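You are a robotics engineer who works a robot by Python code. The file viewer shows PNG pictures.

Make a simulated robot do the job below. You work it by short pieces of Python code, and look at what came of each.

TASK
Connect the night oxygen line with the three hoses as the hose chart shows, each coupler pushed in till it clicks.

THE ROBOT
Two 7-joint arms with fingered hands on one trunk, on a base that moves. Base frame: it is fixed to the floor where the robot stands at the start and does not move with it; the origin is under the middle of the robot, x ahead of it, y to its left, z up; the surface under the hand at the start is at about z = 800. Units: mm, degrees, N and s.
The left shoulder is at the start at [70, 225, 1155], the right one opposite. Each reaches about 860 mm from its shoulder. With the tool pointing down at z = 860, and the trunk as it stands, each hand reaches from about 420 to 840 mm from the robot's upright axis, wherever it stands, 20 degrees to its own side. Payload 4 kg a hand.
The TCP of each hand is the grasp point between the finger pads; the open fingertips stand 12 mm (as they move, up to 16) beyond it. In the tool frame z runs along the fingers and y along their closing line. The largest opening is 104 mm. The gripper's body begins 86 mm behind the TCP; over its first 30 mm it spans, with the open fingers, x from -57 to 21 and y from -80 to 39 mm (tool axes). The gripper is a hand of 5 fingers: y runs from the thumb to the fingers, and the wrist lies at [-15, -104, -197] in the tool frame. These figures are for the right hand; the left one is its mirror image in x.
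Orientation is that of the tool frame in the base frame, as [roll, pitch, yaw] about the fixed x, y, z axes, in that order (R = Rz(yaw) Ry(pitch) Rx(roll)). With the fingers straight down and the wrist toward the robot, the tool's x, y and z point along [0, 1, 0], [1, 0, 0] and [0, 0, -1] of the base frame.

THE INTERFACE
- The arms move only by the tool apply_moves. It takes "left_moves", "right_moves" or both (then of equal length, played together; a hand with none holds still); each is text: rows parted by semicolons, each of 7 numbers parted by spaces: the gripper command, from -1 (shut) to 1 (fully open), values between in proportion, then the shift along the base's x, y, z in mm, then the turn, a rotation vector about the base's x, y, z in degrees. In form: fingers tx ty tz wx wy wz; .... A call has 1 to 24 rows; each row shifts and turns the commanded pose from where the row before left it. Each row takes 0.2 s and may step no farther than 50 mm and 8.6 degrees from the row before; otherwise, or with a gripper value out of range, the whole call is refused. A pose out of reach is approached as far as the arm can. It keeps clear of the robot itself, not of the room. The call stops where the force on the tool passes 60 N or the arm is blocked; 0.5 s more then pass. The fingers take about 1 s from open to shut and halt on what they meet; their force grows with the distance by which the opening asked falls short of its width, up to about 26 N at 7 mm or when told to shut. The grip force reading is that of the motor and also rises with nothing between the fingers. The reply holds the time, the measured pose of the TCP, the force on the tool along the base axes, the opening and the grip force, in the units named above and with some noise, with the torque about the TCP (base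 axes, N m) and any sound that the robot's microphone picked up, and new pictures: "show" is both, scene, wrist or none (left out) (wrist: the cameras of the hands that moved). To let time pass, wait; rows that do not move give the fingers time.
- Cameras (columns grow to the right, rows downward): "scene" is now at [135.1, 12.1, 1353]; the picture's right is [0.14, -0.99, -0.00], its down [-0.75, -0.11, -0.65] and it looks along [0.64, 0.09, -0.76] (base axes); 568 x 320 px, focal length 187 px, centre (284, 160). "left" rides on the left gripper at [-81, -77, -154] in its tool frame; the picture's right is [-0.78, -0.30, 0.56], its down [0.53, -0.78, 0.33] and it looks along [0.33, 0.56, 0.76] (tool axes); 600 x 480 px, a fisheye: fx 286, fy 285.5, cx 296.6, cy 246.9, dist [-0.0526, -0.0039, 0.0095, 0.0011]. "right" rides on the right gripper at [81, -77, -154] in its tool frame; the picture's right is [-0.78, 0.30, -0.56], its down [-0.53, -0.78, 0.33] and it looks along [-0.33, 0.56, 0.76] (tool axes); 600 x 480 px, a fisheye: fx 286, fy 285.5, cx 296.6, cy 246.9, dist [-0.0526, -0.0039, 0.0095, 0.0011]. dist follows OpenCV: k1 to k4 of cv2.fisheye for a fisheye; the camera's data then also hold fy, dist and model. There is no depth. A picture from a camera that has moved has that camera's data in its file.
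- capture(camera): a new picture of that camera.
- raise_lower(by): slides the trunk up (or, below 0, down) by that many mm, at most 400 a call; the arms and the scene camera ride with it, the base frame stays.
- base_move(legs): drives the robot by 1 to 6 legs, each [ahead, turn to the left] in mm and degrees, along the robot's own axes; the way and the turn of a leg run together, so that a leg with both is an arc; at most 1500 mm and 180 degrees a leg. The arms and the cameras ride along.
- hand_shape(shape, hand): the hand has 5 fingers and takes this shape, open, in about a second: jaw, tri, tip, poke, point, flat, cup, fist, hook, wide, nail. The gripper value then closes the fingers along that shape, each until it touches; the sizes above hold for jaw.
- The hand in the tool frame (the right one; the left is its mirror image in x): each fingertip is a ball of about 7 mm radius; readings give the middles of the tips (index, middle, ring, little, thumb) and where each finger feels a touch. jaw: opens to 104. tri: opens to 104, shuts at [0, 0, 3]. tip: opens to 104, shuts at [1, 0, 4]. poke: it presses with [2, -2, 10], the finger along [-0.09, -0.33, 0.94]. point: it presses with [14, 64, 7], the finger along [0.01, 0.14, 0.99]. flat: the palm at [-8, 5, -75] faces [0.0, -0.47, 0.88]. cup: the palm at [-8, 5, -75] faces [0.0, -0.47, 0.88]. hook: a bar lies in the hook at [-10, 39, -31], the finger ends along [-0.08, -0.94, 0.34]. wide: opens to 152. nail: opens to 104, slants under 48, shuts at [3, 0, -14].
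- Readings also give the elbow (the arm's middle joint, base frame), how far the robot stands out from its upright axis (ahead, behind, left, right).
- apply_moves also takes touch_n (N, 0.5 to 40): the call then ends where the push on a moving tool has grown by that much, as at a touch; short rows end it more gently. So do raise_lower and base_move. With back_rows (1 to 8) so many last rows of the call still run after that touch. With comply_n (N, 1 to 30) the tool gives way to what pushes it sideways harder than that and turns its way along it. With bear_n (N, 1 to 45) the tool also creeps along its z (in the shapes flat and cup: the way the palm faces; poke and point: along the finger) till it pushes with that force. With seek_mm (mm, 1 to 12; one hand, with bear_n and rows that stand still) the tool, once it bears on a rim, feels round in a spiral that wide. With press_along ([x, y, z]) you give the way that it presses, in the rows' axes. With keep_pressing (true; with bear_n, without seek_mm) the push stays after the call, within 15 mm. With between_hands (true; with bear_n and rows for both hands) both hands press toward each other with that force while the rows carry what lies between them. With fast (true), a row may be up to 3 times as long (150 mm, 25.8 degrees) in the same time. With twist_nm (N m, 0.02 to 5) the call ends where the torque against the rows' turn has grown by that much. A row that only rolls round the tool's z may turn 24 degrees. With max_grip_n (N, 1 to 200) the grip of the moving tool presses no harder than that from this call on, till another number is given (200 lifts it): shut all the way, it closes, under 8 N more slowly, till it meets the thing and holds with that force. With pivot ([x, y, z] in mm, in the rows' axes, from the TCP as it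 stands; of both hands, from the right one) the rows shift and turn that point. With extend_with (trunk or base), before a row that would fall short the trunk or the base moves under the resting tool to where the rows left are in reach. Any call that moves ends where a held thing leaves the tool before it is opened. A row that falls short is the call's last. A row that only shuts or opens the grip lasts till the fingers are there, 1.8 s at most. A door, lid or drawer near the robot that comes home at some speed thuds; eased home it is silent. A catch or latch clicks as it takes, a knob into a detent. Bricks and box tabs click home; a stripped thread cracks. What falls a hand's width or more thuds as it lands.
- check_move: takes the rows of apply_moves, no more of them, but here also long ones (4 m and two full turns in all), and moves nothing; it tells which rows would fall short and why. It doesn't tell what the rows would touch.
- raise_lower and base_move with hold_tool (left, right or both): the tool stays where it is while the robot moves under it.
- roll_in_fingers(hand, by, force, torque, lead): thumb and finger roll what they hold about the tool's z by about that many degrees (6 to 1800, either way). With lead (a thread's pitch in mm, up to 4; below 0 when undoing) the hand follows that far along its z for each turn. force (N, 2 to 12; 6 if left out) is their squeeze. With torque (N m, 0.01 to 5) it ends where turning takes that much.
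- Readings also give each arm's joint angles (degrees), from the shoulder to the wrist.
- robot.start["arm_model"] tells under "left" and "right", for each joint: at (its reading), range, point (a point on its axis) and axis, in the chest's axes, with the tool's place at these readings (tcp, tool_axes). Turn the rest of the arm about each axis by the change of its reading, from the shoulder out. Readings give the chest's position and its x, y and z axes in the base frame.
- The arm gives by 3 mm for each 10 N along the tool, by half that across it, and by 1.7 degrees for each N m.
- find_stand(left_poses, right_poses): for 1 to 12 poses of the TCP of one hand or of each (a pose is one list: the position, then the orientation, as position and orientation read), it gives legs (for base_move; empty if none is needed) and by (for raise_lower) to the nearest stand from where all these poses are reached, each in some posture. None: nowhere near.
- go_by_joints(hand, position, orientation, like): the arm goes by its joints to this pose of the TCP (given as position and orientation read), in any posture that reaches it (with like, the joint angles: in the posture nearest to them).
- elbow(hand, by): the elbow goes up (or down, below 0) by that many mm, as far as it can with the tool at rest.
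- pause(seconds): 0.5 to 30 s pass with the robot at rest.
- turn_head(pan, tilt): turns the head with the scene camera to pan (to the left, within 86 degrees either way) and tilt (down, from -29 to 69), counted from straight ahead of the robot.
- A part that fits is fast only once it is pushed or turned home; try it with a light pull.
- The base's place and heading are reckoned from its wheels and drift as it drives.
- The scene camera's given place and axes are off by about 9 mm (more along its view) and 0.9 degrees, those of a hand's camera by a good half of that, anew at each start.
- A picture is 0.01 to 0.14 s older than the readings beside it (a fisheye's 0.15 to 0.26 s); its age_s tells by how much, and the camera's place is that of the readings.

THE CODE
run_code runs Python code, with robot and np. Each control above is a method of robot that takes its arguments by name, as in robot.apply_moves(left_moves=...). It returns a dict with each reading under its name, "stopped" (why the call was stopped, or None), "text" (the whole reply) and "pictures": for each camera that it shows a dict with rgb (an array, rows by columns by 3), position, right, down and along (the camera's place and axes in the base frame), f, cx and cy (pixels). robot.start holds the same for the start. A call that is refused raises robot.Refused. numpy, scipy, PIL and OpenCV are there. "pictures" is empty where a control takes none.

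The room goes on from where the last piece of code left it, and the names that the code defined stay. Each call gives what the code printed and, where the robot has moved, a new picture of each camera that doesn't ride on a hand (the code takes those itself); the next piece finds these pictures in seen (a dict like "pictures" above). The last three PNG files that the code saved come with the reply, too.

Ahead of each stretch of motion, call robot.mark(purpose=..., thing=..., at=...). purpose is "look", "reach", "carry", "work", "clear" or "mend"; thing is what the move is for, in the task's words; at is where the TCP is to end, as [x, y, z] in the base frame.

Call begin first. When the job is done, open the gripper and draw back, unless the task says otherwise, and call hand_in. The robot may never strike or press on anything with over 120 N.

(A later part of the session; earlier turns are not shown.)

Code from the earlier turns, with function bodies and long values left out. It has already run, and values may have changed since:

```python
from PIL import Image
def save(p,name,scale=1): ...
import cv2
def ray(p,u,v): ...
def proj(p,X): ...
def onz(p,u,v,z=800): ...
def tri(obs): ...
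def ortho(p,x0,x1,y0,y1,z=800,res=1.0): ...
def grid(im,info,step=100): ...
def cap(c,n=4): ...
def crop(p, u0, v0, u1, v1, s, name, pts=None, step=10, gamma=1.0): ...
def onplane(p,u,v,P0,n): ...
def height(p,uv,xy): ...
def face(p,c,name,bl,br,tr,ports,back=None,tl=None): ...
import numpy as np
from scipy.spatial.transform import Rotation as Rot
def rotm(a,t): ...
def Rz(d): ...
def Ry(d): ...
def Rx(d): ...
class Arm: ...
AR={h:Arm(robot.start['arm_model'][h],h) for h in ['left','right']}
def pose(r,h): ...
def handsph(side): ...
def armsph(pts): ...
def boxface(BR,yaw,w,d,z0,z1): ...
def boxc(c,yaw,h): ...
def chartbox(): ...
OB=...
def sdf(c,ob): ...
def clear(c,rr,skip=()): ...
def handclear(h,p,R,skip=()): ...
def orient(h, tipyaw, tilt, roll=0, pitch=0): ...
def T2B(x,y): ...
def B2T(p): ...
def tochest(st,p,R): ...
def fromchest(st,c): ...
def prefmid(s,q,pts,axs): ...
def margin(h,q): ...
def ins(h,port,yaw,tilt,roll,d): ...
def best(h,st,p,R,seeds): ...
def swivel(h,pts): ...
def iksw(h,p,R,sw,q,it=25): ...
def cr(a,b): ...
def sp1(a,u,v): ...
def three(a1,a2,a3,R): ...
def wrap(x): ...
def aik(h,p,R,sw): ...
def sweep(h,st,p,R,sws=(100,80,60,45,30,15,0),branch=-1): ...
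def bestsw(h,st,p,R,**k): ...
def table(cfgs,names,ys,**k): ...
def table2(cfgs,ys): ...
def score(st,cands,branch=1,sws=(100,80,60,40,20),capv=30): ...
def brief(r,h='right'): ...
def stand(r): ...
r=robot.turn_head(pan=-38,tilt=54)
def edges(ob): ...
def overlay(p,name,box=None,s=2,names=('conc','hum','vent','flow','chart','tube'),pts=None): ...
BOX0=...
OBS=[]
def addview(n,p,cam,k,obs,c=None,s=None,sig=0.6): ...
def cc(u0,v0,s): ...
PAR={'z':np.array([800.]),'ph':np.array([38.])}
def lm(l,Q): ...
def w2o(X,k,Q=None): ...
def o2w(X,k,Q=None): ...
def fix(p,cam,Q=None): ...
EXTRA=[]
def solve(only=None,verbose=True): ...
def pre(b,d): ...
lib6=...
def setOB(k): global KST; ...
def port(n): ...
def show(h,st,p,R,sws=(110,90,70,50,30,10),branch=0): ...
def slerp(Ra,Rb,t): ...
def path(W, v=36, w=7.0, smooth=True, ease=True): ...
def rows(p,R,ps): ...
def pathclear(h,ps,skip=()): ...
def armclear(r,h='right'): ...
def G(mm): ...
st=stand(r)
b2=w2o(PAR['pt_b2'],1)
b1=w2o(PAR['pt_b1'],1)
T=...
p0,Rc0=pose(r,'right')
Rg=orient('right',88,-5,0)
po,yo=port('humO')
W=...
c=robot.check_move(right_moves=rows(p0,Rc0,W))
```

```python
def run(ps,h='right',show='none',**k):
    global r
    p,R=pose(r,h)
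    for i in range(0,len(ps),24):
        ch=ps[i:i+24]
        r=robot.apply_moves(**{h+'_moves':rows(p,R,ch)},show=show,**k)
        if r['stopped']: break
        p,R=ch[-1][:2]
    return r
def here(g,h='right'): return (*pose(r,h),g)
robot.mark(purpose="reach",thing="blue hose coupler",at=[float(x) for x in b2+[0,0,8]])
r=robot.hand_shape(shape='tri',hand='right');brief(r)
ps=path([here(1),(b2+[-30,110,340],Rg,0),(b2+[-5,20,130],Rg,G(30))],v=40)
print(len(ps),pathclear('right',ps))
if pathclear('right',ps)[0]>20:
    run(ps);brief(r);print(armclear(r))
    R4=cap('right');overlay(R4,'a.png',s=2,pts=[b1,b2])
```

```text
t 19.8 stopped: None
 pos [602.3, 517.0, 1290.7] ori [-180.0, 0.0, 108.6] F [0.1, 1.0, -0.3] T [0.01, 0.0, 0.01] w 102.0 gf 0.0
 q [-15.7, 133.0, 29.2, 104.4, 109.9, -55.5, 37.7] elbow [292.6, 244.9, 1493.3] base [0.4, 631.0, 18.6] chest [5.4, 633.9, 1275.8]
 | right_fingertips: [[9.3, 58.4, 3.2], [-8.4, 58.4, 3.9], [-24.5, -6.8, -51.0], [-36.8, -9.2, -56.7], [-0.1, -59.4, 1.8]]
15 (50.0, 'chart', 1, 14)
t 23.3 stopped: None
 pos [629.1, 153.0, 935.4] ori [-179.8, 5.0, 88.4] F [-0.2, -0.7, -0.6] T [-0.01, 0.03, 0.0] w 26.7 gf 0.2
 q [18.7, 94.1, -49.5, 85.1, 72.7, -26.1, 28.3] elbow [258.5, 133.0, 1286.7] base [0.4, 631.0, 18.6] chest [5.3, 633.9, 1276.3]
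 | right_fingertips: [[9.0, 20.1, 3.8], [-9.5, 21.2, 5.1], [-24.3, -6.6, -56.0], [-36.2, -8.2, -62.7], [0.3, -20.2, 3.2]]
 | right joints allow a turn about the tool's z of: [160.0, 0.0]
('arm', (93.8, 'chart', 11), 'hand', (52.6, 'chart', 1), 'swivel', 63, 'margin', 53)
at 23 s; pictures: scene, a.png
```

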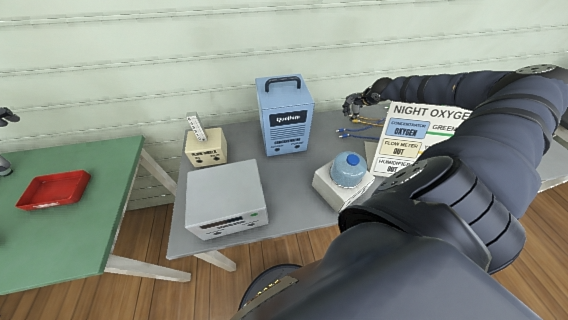

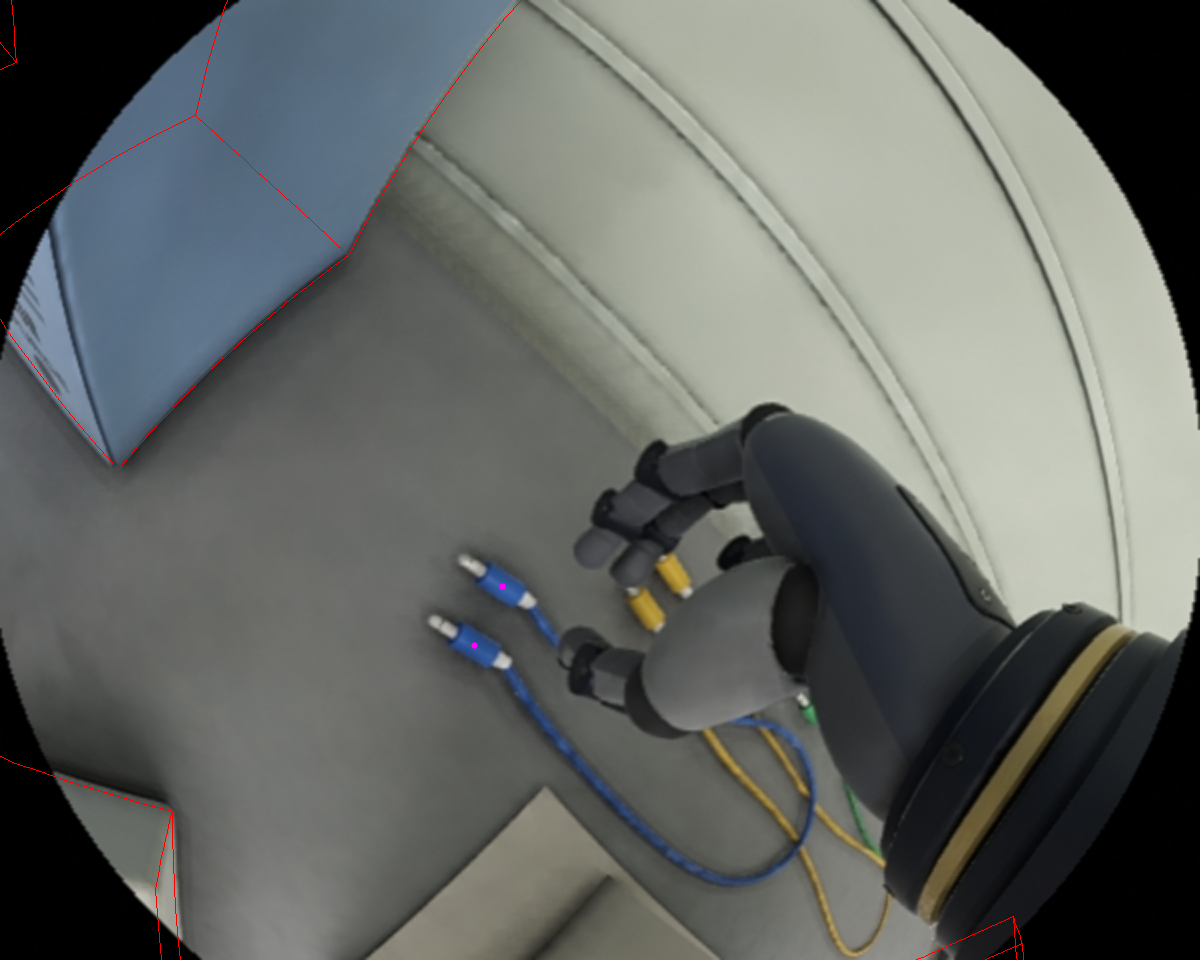

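```python
r4=r
def tips(r,h='right'):
    p,R=pose(r,h);return np.array(r[h+'_fingertips'])@R.T+p
c4=crop(R4,205,245,345,350,10,'a.png',pts=tips(r)[[0,1,4]],gamma=0.7)
S4=cap('scene');crop(S4,325,90,415,150,14,'b.png',pts=tips(r)[[0,1,4]],gamma=0.7)
```

```text
at 23 s; pictures: a.png, b.png
```

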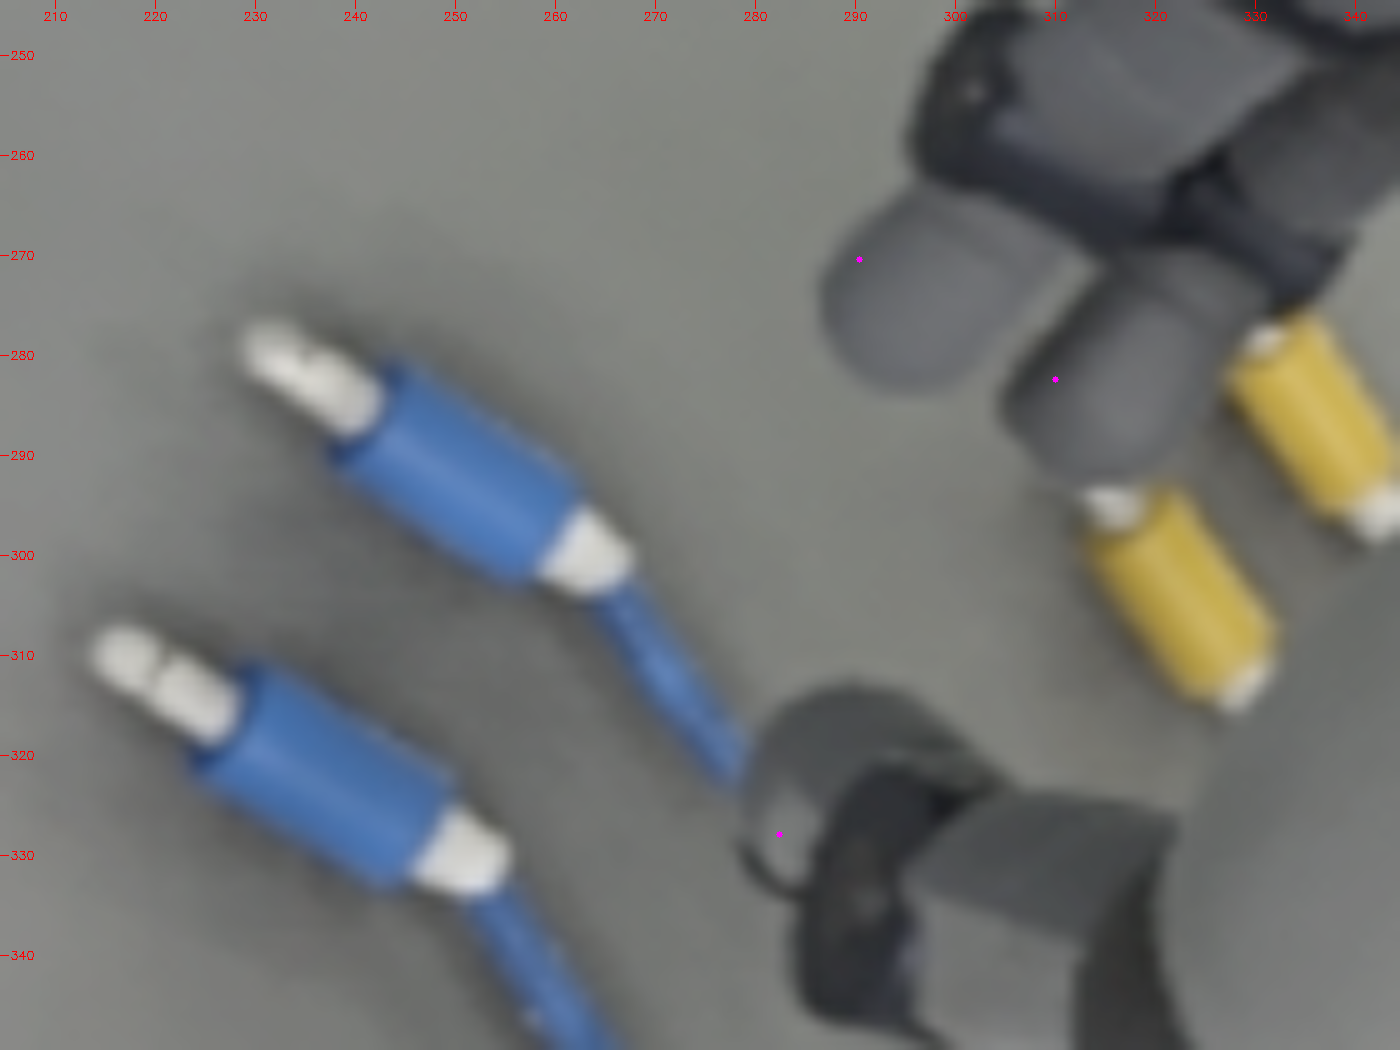

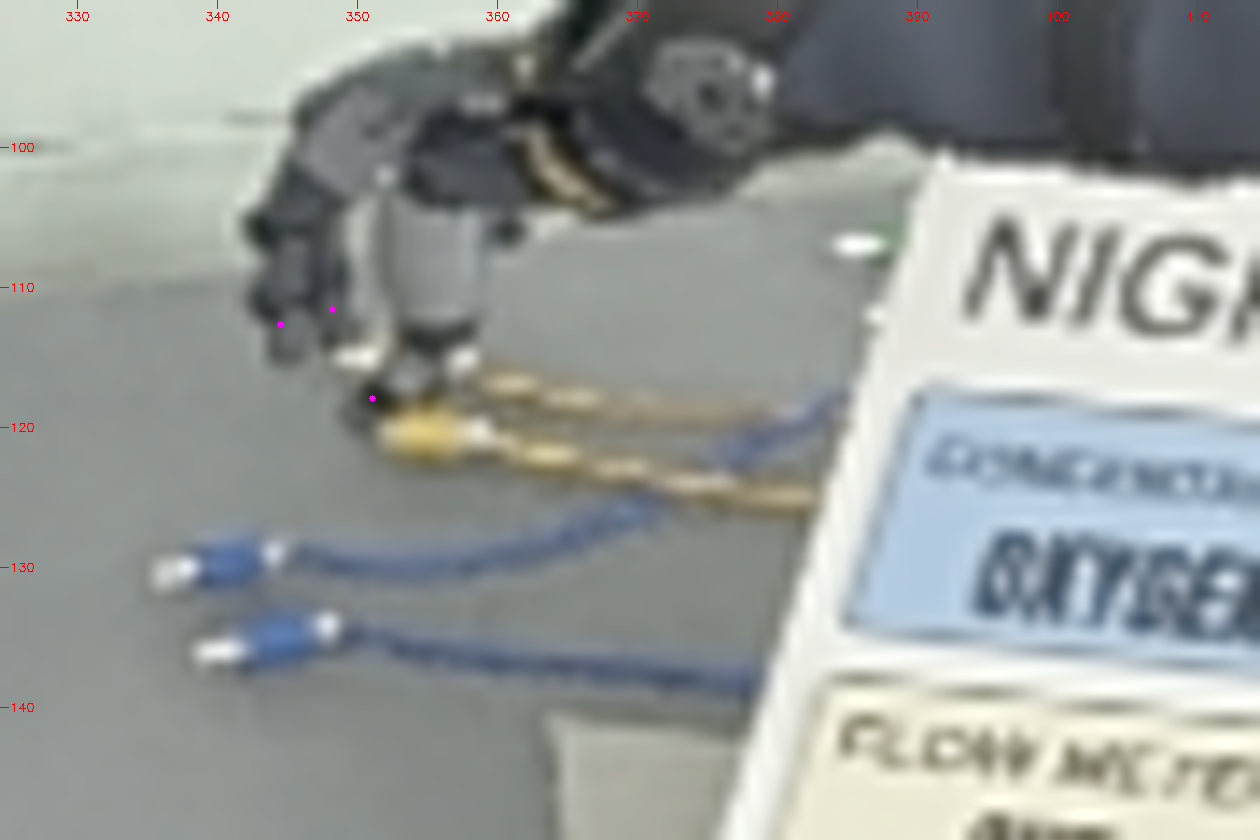

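```python
TOBS=[]
def addtool(p,cam,X,uv,sig): TOBS.append((p,cam,np.array(X),np.array(uv),sig))
tp=tips(r4)
addtool(R4,'right',tp[0],c4(913,300),1.0);addtool(R4,'right',tp[1],c4(1092,400),1.0)
addtool(S4,'scene',tp[0],(325+287/14-.5,90+340/14-.5),0.7)
EXTRA[:]=[lambda Q:[(Q['pt_'+n][2]-Q['z'][0]-7.5)/1.5 for n in ('b1','b2','y1','y2','g1','g2')],lambda Q:[(Q['pt_chartBR'][2]-Q['pt_chartBL'][2])/1],lambda Q:(Q['z']-800)/6,
  lambda Q:np.concatenate([(proj(fix(p,cam,Q),X)[0]-uv)/s for p,cam,X,uv,s in TOBS])]
addview('R4',R4,'right',1,{'b1':(456,470,.3),'b2':(325,775,.3),'y2':(1180,598,.4),'y1':(1318,420,.4)},c4)
addview('R4',R4,'right',1,{'conc.FBR':(118,467),'conc.BBR':(350,255),'hum.BBR':(174,807),'footL':(546,787)},s=2,sig=1.2)
solve(verbose=2)
for p,cam,X,uv,s in TOBS: print(cam,proj(fix(p,cam),X)[0]-uv)
F=fix(R4,'right');zc=PAR['z'][0]+7.5
for n,q in (('b2',[(127,658),(325,775),(463,852)]),('b1',[(275,350),(456,470),(588,552)])):
    X=[onz(F,*c4(*a),zc) for a in q];d=X[0]-X[2];print(n,X,np.degrees(np.arctan2(d[1],d[0])),np.linalg.norm(X[0]-X[1]),np.linalg.norm(X[2]-X[1]))
```

```text
S1 rms 0.25 []
S0 rms 0.28 []
S3 rms 0.44 [('hum.BBL', [0.2, 1.9])]
R3 rms 0.71 []
L0 rms 0.89 [('hum.BTL', [0.2, -3.0])]
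R0 rms 0.28 []
L3 rms 0.74 []
R4 rms 0.51 []
z [800.19] +- [2.5]
ph [38.19] +- [0.9]
conc [638.06, 340.87, -8.26, 187.21, 197.32, 261.7] +- [1.9, 1.4, 0.3, 1.1, 1.5, 1.2]
conc_p [139.3, 48.93] +- [1.2, 1.1]
hum [366.76, 201.52, 16.35, 156.62, 146.43, 103.36] +- [1.2, 1.0, 0.3, 1.1, 1.1, 1.4]
hum_p [119.41, 39.31] +- [1.0, 0.9]
vent [371.77, 604.26, -4.87, 229.0, 186.6, 147.75] +- [1.5, 2.0, 0.2, 1.2, 1.1, 1.3]
vent_p [170.83, 61.04] +- [1.4, 1.4]
flow [689.14, 703.72, -8.99, 135.49, 118.28, 104.22] +- [2.3, 2.2, 0.5, 1.5, 1.9, 1.9]
flow_p [103.65, 32.97] +- [1.3, 1.4]
cam_scene [-4.82, -1.66, -12.67, -0.22, 0.18, -0.85] +- [1.5, 2.0, 1.1, 0.1, 0.1, 0.1]
cam_left [0.49, 9.48, 5.3, -0.3, -0.11, 0.23] +- [1.5, 1.9, 1.8, 0.2, 0.2, 0.1]
cam_right [-4.58, -3.83, -6.17, -0.3, 0.34, -0.19] +- [0.6, 0.7, 1.8, 0.1, 0.1, 0.1]
st1 [-31.01, 6.54, 0.84] +- [0.8, 1.8, 0.1]
pt_cap [415.38, 297.98, 996.49] +- [1.6, 1.6, 2.7]
pt_chartBL [426.01, 141.0, 803.44] +- [2.0, 1.3, 4.3]
pt_chartTL [561.57, 70.07, 1060.28] +- [2.3, 1.2, 3.0]
pt_chartTR [359.84, -298.79, 1063.73] +- [1.3, 1.5, 2.8]
pt_chartBR [228.73, -229.23, 803.44] +- [1.7, 2.4, 4.4]
pt_b1 [699.04, 125.08, 804.97] +- [2.1, 1.0, 2.9]
pt_b2 [659.23, 127.42, 805.82] +- [1.8, 1.0, 2.9]
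pt_y1 [770.6, 2.34, 807.34] +- [2.3, 1.1, 2.6]
pt_y2 [733.98, 18.84, 806.93] +- [2.1, 1.1, 2.7]
pt_footL [598.45, 51.52, 799.91] +- [1.9, 1.8, 3.5]
pt_g1 [765.62, -223.66, 808.1] +- [2.3, 1.5, 2.8]
pt_g2 [728.39, -212.88, 807.47] +- [2.2, 1.5, 2.8]
right [-0.6 -0.9]
right [0.2 0.6]
scene [-0.2  0.2]
b2 [array([632.5, 161.5, 807.7]), array([631.6, 135.5, 807.7]), array([631.2, 116.6, 807.7])] 88.29742584545967 26.057300766713386 18.890295432246592
b1 [array([672. , 159.9, 807.7]), array([671. , 134.2, 807.7]), array([670.7, 114.9, 807.7])] 88.28339688565164 25.658183781373012 19.335998009701182
at 23 s; pictures: none, as the robot has not moved
```

```python
setOB(1)
Rg=orient('right',88.3,-5,0);pg=np.array([631.3,135.0,812.])
ps=path([here(G(28)),(pg+[0,0,18],Rg,G(28))],v=30);print(pathclear('right',ps),handclear('right',pg,Rg))
run(ps);brief(r);print(armclear(r))
R5=cap('right');r5=r
c5=crop(fix(R5,'right'),235,240,365,350,9,'a.png',pts=[[631.6,135.5,807.7],[671,134.2,807.7]],gamma=0.7)
```

```text
(21.2, 'chart', 0, 4) (20.0, 'chart', 0)
t 24.8 stopped: None
 pos [630.5, 134.4, 830.1] ori [179.8, 5.1, 88.0] F [-0.3, -0.7, 0.1] T [0.0, -0.03, 0.0] w 26.7 gf 0.0
 q [15.9, 80.5, -51.9, 70.0, 69.7, -17.9, 23.7] elbow [273.1, 149.7, 1213.7] base [0.4, 631.0, 18.6] chest [5.2, 633.9, 1276.3]
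 | right_fingertips: [[9.0, 21.4, 3.3], [-9.5, 21.2, 5.1], [-24.3, -6.6, -56.0], [-35.7, -8.4, -61.2], [0.2, -22.5, 3.1]]
 | right joints allow a turn about the tool's z of: [0.0, 0.0]
('arm', (28.2, 'chart', 11), 'hand', (21.1, 'chart', 0), 'swivel', 64, 'margin', 66)
at 25 s; pictures: scene, a.png
```

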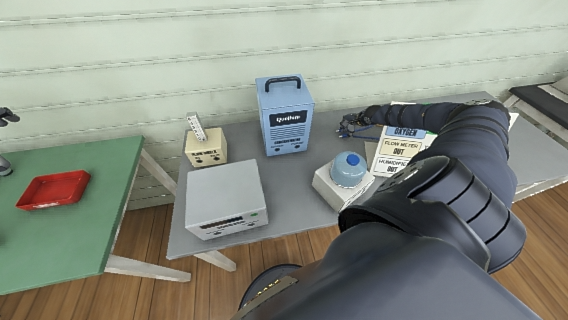

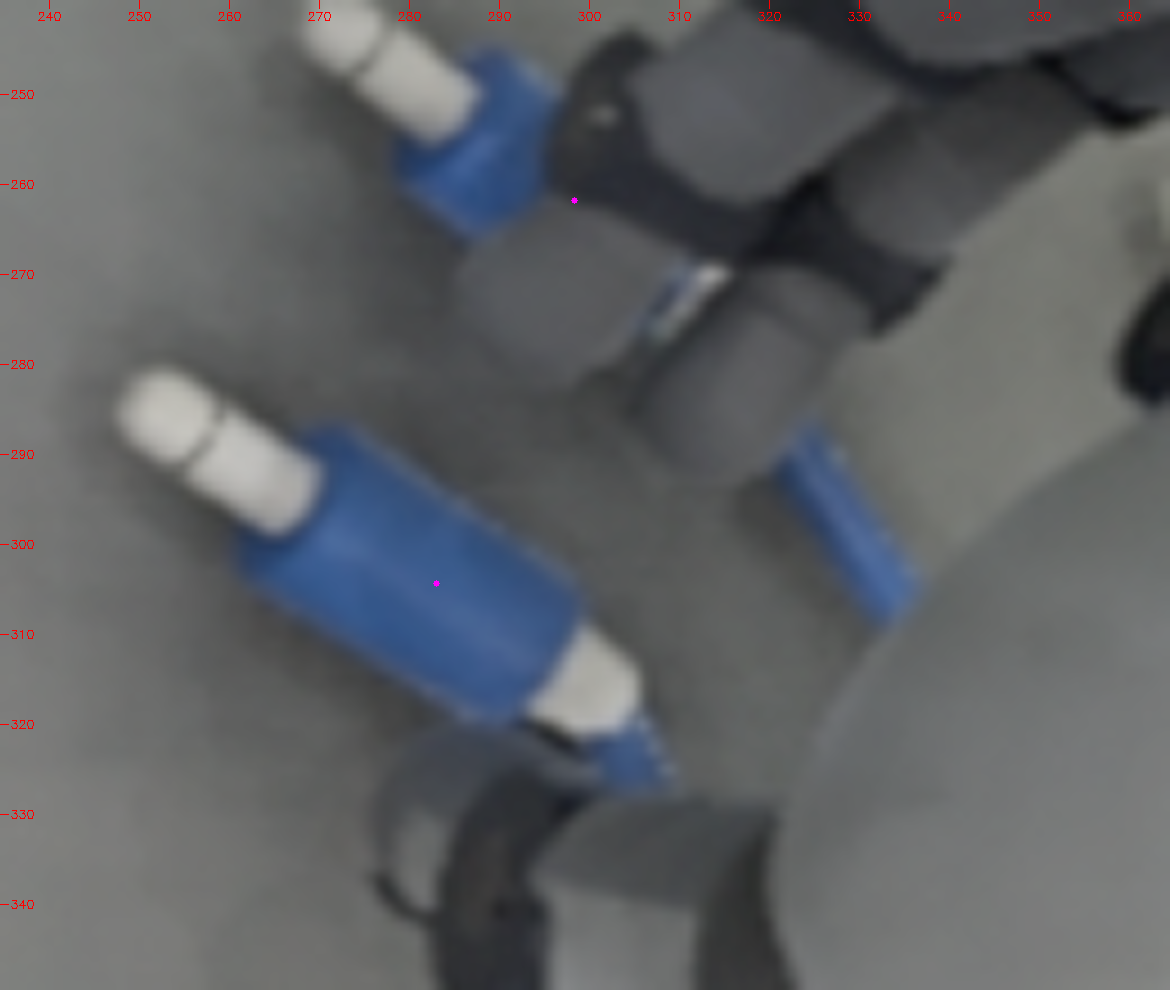

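```python
addview('R4',R4,'right',1,{'n_b2':(127,658,.3),'n_b1':(275,350,.3)},c4)
addview('R5',R5,'right',1,{'b2':(414,577,.4),'n_b2':(165,414,.3),'n_b1':(345,32,.5)},c5)
solve(verbose=0);print({k:PAR[k].round(2) for k in ('z','cam_right','st1')})
for n in ('b2','n_b2','n_b1'):print(n,w2o(PAR['pt_'+n],1))
b2=w2o(PAR['pt_b2'],1);nb=w2o(PAR['pt_n_b2'],1);yw=np.degrees(np.arctan2(*(nb-b2)[[1,0]]));print(yw)
pg=np.array([b2[0],b2[1]-0.5,806.]);Rg=orient('right',yw,-5,0)
ps=path([here(G(28)),(np.array([pg[0],pg[1],822.]),Rg,G(28))],v=10,smooth=False)+[(np.array([pg[0],pg[1],z]),Rg,G(28)) for z in (819,816,814,812,810,808,806)]
run(ps,touch_n=3);brief(r);print(armclear(r),tips(r))
R6=cap('right');r6=r
c6=crop(fix(R6,'right'),235,240,365,350,9,'a.png',pts=[b2,nb],gamma=0.7)
```

```text
{'z': array([798.6]), 'cam_right': array([-4.4, -3.5, -5.5, -0.2,  0.3, -0.1]), 'st1': array([-31.2,   5.4,   0.8])}
b2 [633.2 134.5 803.3]
n_b2 [636.9 158.7 797.1]
n_b1 [674.  158.8 803.8]
81.24927087339458
t 26.7 stopped: stopped in row 6 (right hand): the force on the tool changed by as much as was asked; the commanded pose now lies on the row's line, as far along as the tool got
 pos [633.3, 131.3, 812.5] ori [179.7, 5.1, 81.3] F [0.0, 0.4, -0.4] T [0.01, -0.04, 0.02] w 26.6 gf 0.0
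 q [15.4, 77.1, -49.8, 68.0, 57.1, -21.3, 38.5] elbow [277.0, 152.1, 1190.7] base [0.4, 631.0, 18.6] chest [5.3, 633.8, 1276.2]
 | right_fingertips: [[8.9, 19.6, 4.3], [-9.5, 21.2, 5.1], [-24.3, -6.6, -56.0], [-35.7, -8.4, -61.2], [0.2, -22.5, 3.1]]
 | right joints allow a turn about the tool's z of: [110.0, 0.0]
 | stopped in row 6 (right hand): the force on the tool changed by as much as was asked; the commanded pose now lies on the row's line, as far along as the tool got
('arm', (29.2, 'chart', 11), 'hand', (29.6, 'chart', 0), 'swivel', 67, 'margin', 66) [[654.  136.7 807.5]
 [652.8 118.3 808.4]
 [623.6 113.3 870.4]
 [620.1 102.8 876.6]
 [611.1 134.6 809.3]]
at 27 s; pictures: scene, a.png
```

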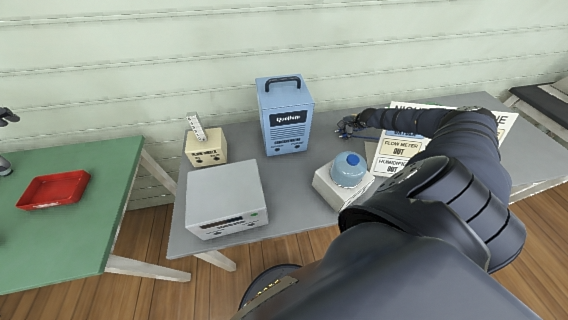

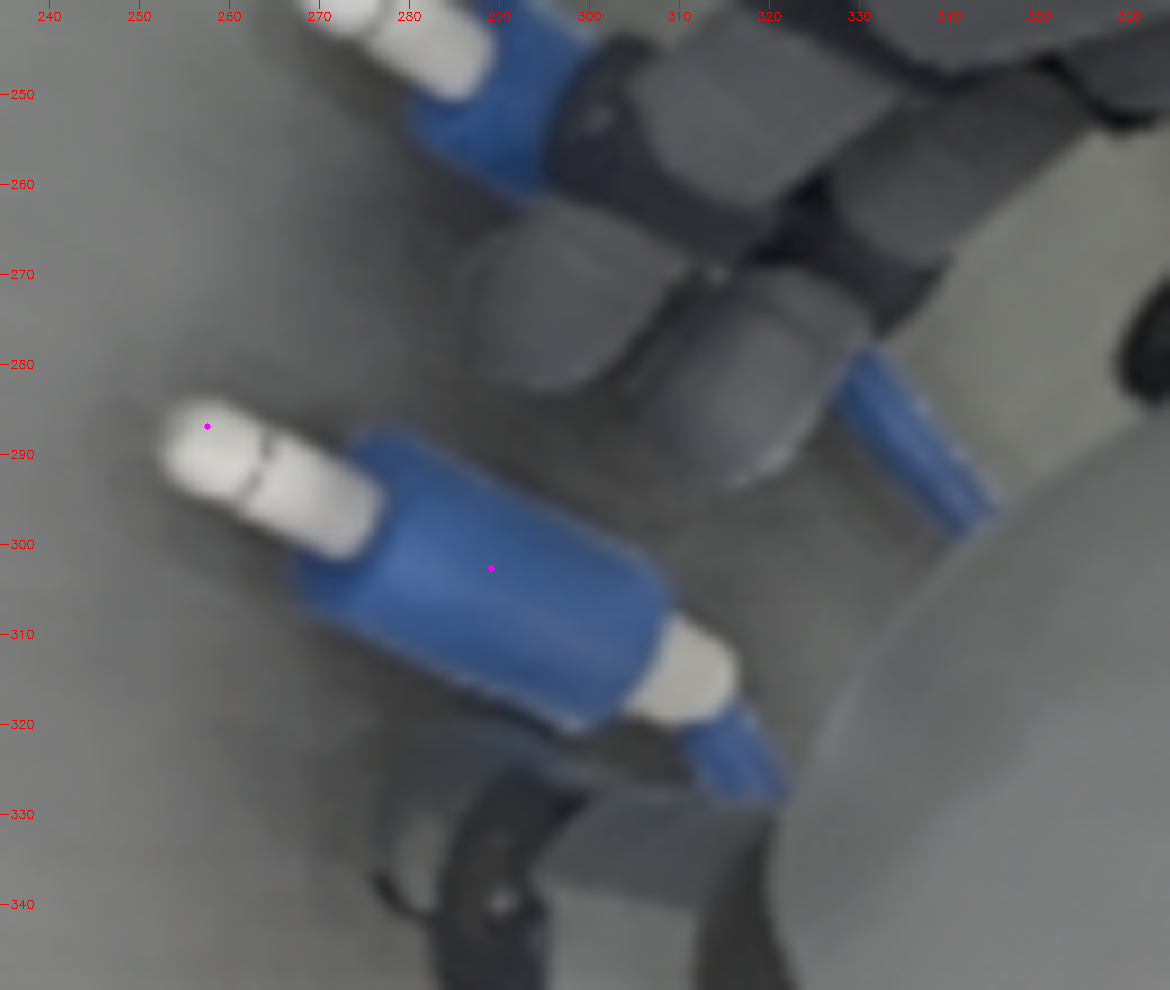

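```python
EXTRA[2]=lambda Q:(Q['z']-800.2)/0.7
EXTRA.append(lambda Q:[(Q['pt_'+n][2]-Q['z'][0]-7.5)/1.0 for n in ('n_b1','n_b2')])
p,R=pose(r,'right')
run([(p+[0,0,0.7],R,G(12)),(p+[0,0,0.7],R,-1),(p+[0,0,0.7],R,-1)]);brief(r)
R7=cap('right');r7=r
c7=crop(fix(R7,'right'),235,240,365,350,9,'a.png',pts=tips(r)[[0,1,4]],gamma=0.7)
```

```text
t 28.5 stopped: None
 pos [633.9, 132.4, 814.9] ori [179.7, 5.2, 81.3] F [-0.2, 0.0, 2.4] T [-0.02, 0.0, -0.01] w 10.9 gf 5.8
 q [15.3, 77.4, -49.7, 68.6, 56.6, -21.6, 39.1] elbow [279.7, 153.0, 1194.1] base [0.4, 631.0, 18.6] chest [4.0, 635.1, 1275.0]
 | right_mean force: [-0.25, 0.21, 1.13]
 | right_fingertips: [[9.1, 11.9, 3.7], [-9.7, 12.0, 3.0], [-25.0, -5.5, -63.4], [-36.2, -6.5, -67.9], [0.4, -10.7, 2.2]]
 | right_touch: [[8.5, 6.0, 4.9], [-7.9, 8.1, 5.2], -, -, [1.0, -6.0, 4.7]]
 | right joints allow a turn about the tool's z of: [110.0, 0.0]
at 28 s; pictures: scene, a.png
```

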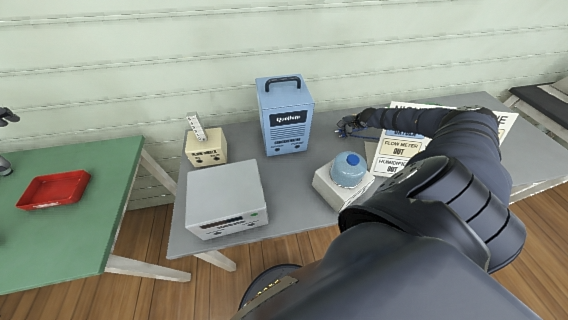

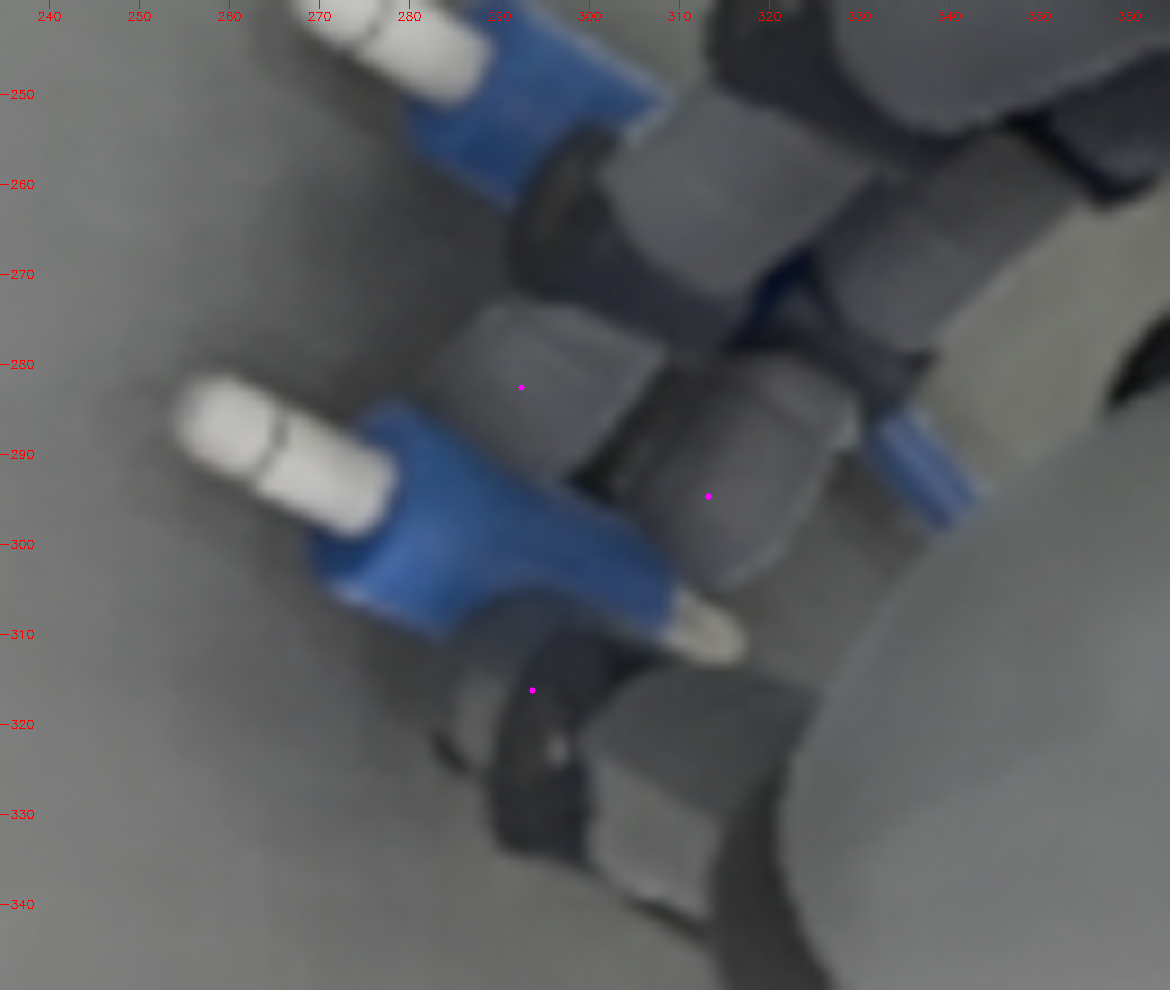

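```python
p,R=pose(r,'right')
ps_=np.array([622.,202.,814.5])
robot.mark(purpose="carry",thing="blue hose coupler, clear of the chart",at=ps_.tolist())
R2=Rz(-10)@R
ps=path([here(-1),(p+[0,12,7],R,-1),(ps_+[0,-12,7],R2,-1),(ps_,R2,-1)],v=18);print(pathclear('right',ps),len(ps))
run(ps);brief(r)
R8=cap('right');r8=r
c8=crop(fix(R8,'right'),235,240,365,350,9,'a.png',pts=tips(r)[[0,1,4]],gamma=0.7);save(R8,'b.png',2)
```

```text
(20.9, 'conc', 18, 5) 6
t 30.4 stopped: stopped in row 6 (right hand): the held thing left the tool; the commanded pose is now the measured one
 pos [619.3, 200.0, 815.9] ori [-179.7, 4.9, 71.3] F [-0.4, 0.8, 0.4] T [0.01, -0.02, 0.0] w 0.0 gf 13.6
 q [11.6, 75.7, -43.8, 83.0, 33.3, -39.5, 70.0] elbow [276.5, 152.7, 1186.3] base [0.4, 631.0, 18.6] chest [4.1, 634.7, 1275.0]
 | right_fingertips: [[9.2, 3.7, 4.0], [-9.0, 6.1, 4.5], [-25.0, -6.2, -54.9], [-36.5, -7.9, -61.5], [0.4, -6.9, 3.5]]
 | right joints allow a turn about the tool's z of: [120.0, -20.0]
 | stopped in row 6 (right hand): the held thing left the tool; the commanded pose is now the measured one
at 31 s; pictures: scene, a.png, b.png
```

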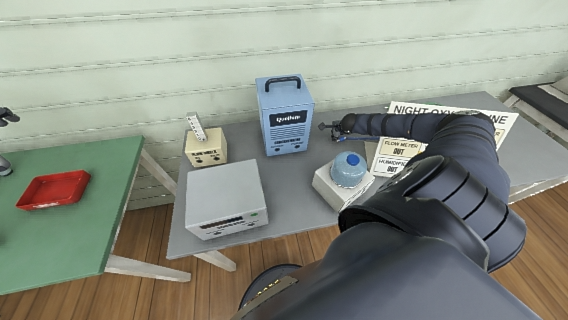

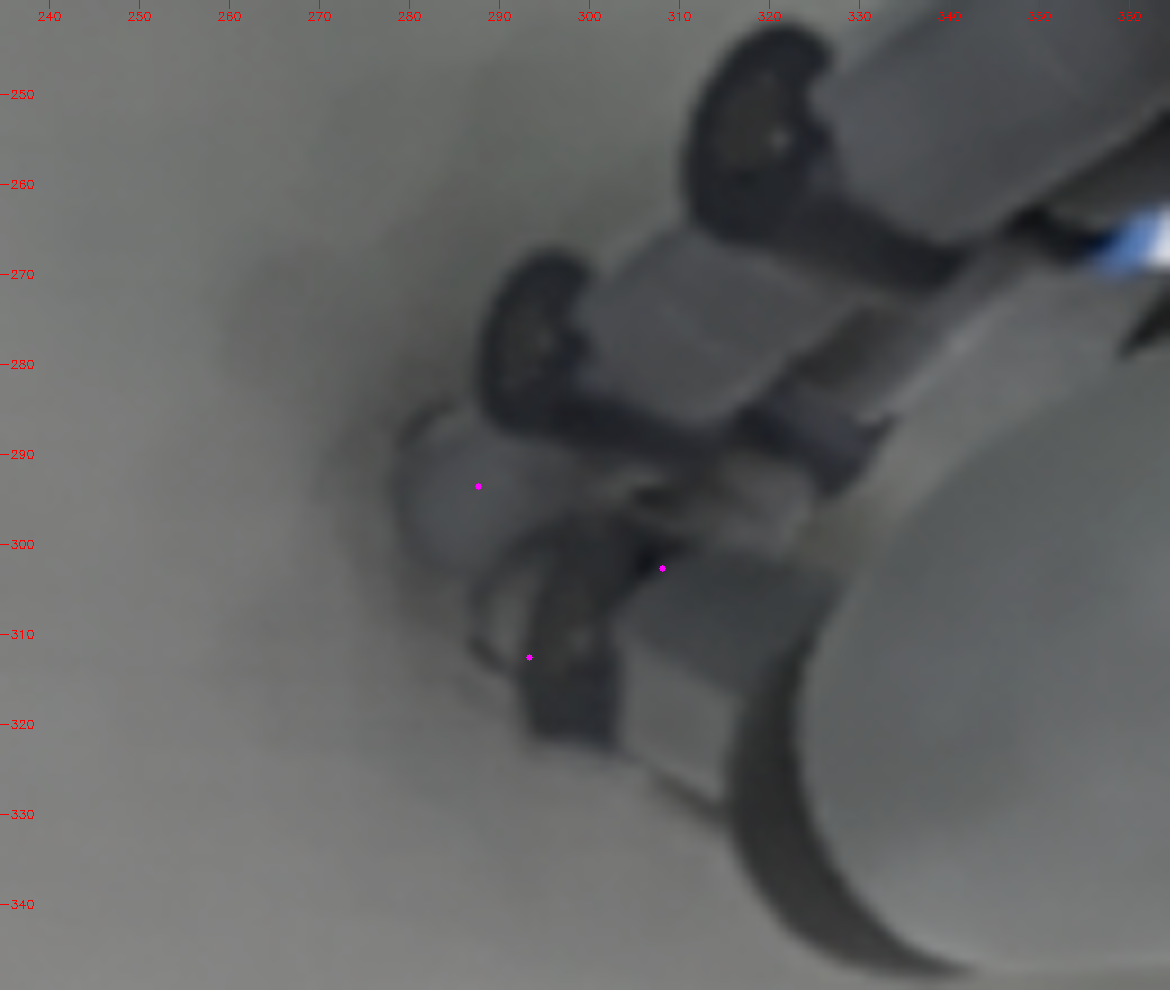

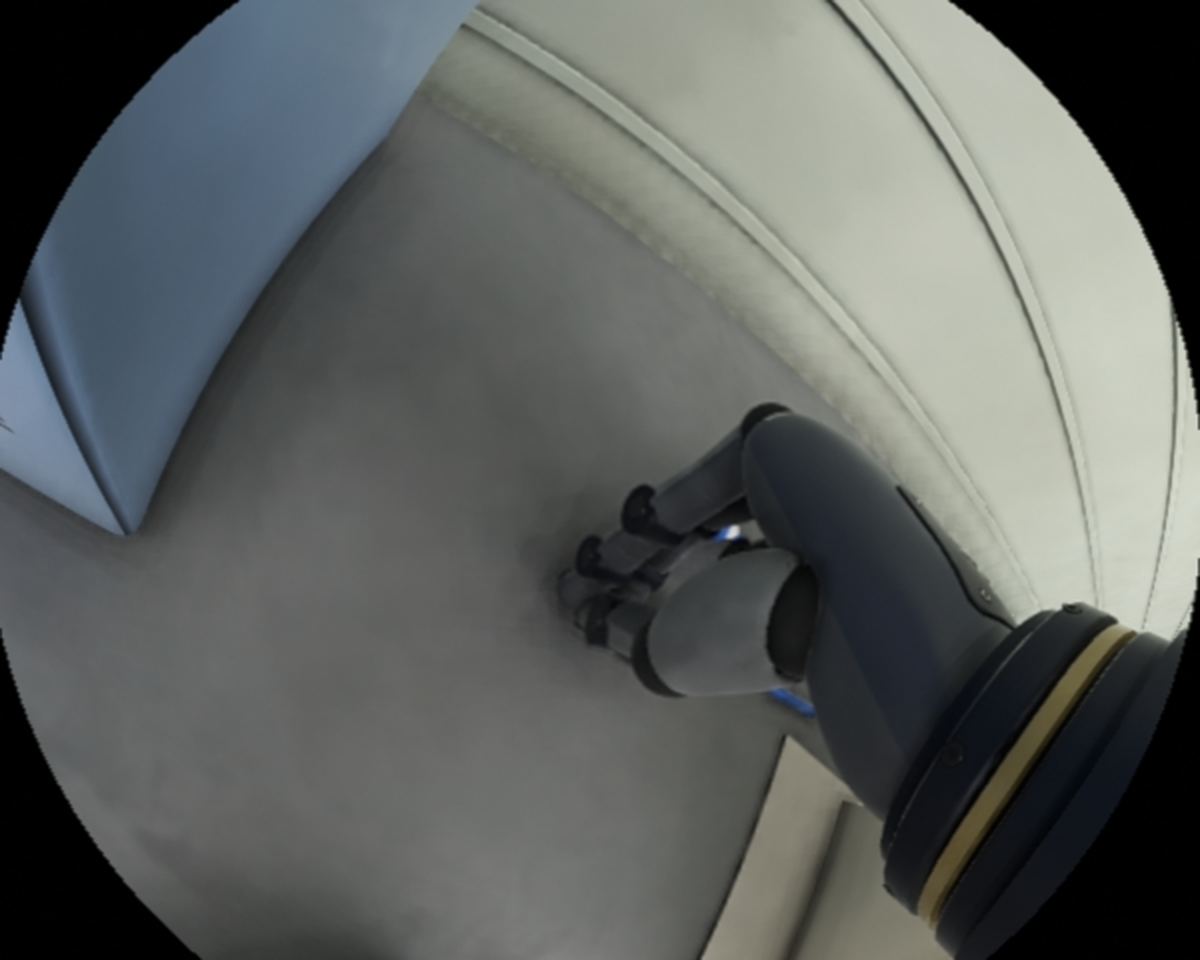

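```python
S8=cap('scene',6);F=fix(S8,'scene')
crop(F,315,105,385,155,18,'a.png',pts=[b2,b1],gamma=0.7)
crop(fix(R8,'right'),300,230,460,400,6,'b.png',pts=[b2,b1,b2+[0,20,0],b2+[0,40,0]],gamma=0.7)
```

```text
at 31 s; pictures: a.png, b.png
```

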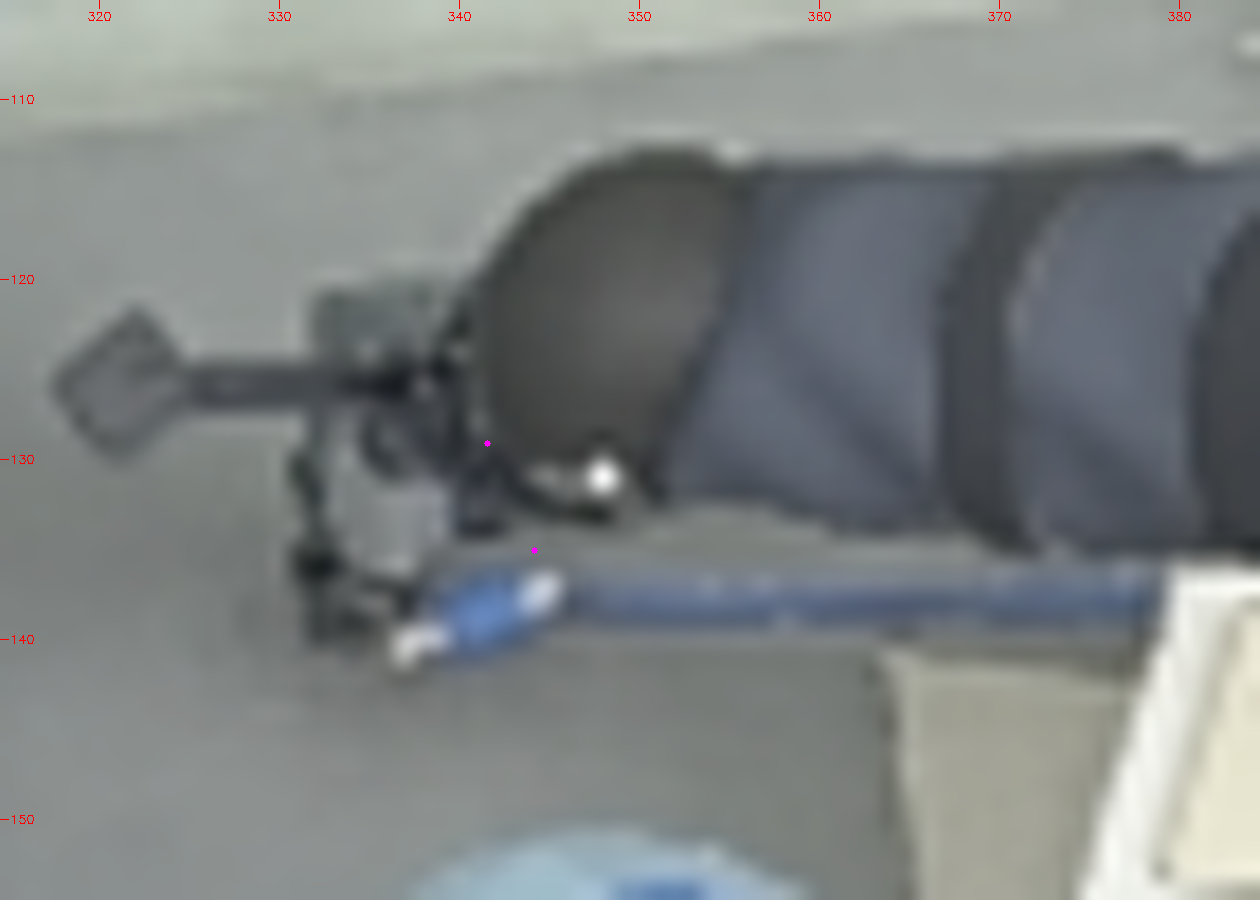

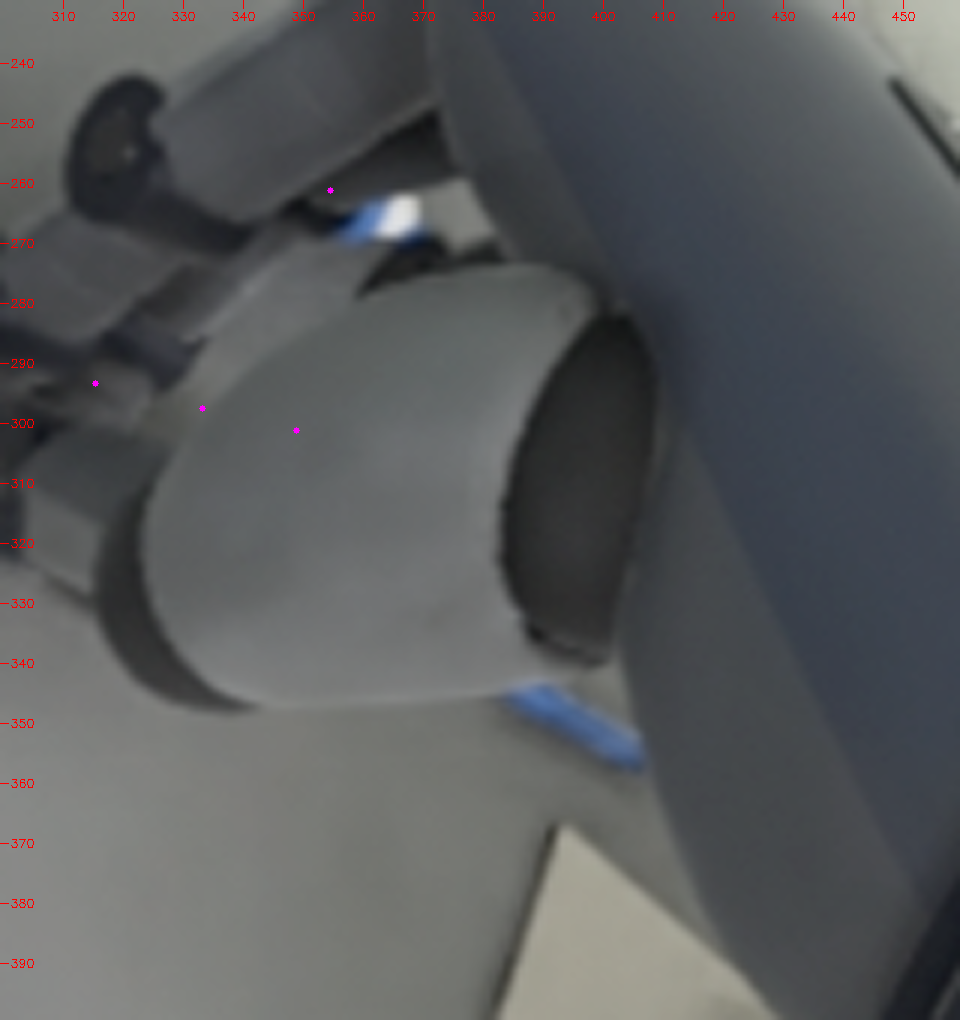

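```python
solve(verbose=0);setOB(1);F=fix(S8,'scene');c=cc(315,105,18)
X=[onz(F,*c(*a),807.6) for a in [(412,646),(485,618),(540,591)]];d=X[0]-X[2];print(X,np.degrees(np.arctan2(d[1],d[0])))
F4=fix(S4,'scene');c_=cc(325,90,14);print('ref',[onz(F4,*c_(*a),807.6) for a in [(210,651),(277,640),(327,626)]])
for yw in (90,100,110):
    print(yw,[(tl,handclear('right',X[1]+[0,0,5],orient('right',yw,tl,-3))[:2]) for tl in (-20,-15,-10,-5,0,10)])
```

```text
[array([609.5, 186.3, 807.6]), array([612.4, 162.7, 807.6]), array([616.5, 143.7, 807.6])] 99.2293532738404
ref [array([632.1, 162.5, 807.6]), array([629.4, 137.5, 807.6]), array([629.9, 117.3, 807.6])]
90 [(-20, (38.3, 'dome')), (-15, (44.9, 'hum')), (-10, (48.4, 'hum')), (-5, (36.5, 'chart')), (0, (19.7, 'chart')), (10, (-14.6, 'chart'))]
100 [(-20, (20.7, 'hum')), (-15, (27.7, 'hum')), (-10, (33.4, 'chart')), (-5, (17.3, 'chart')), (0, (0.8, 'chart')), (10, (-29.2, 'chart'))]
110 [(-20, (7.7, 'hum')), (-15, (18.7, 'hum')), (-10, (14.0, 'chart')), (-5, (-1.2, 'chart')), (0, (-15.3, 'chart')), (10, (-18.3, 'chart'))]
at 31 s; pictures: none, as the robot has not moved
```

```python
pc=np.array([614.,160.,807.6]);Rg=orient('right',97,-6,-3)
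robot.mark(purpose="mend",thing="blue hose coupler",at=[614.,160.,812.])
p,R=pose(r,'right')
ps=path([here(-1),(p+[0,-4,20],slerp(R,Rg,.25),G(20)),(pc+[0,0,27],Rg,G(30))],v=16,w=5);print(pathclear('right',ps),len(ps))
run(ps);brief(r);print(armclear(r))
def cplpts(c,yaw,pitch=0):
    a=Rz(yaw)@Ry(-pitch)@[1,0,0];return [c+a*26,c+a*13,c,c-a*13,c-a*19]
def drawcpl(p,c,a,name,box=(235,240,365,350),s=9,pts=None,gamma=0.7):
    f=crop(p,*box,s,name,gamma=gamma,pts=pts);im=np.array(Image.open(name));a=a/np.linalg.norm(a)
    v=c-p['position'];e1=np.cross(a,v);e1/=np.linalg.norm(e1);e2=np.cross(a,e1)
    def pl(X): cv2.polylines(im,[((proj(p,X)-box[:2]+0.5)*s).astype(np.int32)],False,(255,255,0),1)
    for x0,x1,ra in CPL:
        for x in (x0,x1): pl([c+a*x+ra*(e1*np.cos(t)+e2*np.sin(t)) for t in np.linspace(0,6.284,30)])
        for sg in (1,-1): pl([c+a*x0+sg*ra*e1,c+a*x1+sg*ra*e1])
    Image.fromarray(im).save(name);return f
CPL=[(-13,13,7.5),(13,28,4),(-21,-13,4.5)]
R9=cap('right');r9=r
c9=drawcpl(fix(R9,'right'),pc,Rz(98)@[1,0,0],'a.png')
```

```text
(29.6, 'chart', 0, 6) 7
t 32.8 stopped: None
 pos [613.7, 157.6, 834.4] ori [176.7, 6.1, 96.5] F [1.1, 0.1, -0.1] T [-0.01, -0.02, -0.03] w 30.4 gf 0.0
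 q [12.3, 84.9, -54.3, 77.6, 60.0, -9.3, 30.9] elbow [264.0, 140.2, 1230.2] base [0.4, 631.0, 18.6] chest [4.3, 634.8, 1275.0]
 | right_fingertips: [[8.4, 20.6, 3.6], [-8.5, 22.3, 3.8], [-24.8, -7.1, -56.0], [-36.5, -7.9, -61.5], [0.4, -23.1, 3.0]]
 | right joints allow a turn about the tool's z of: [0.0, 0.0]
('arm', (45.9, 'chart', 11), 'hand', (27.8, 'chart', 0), 'swivel', 57, 'margin', 62)
at 33 s; pictures: scene, a.png
```

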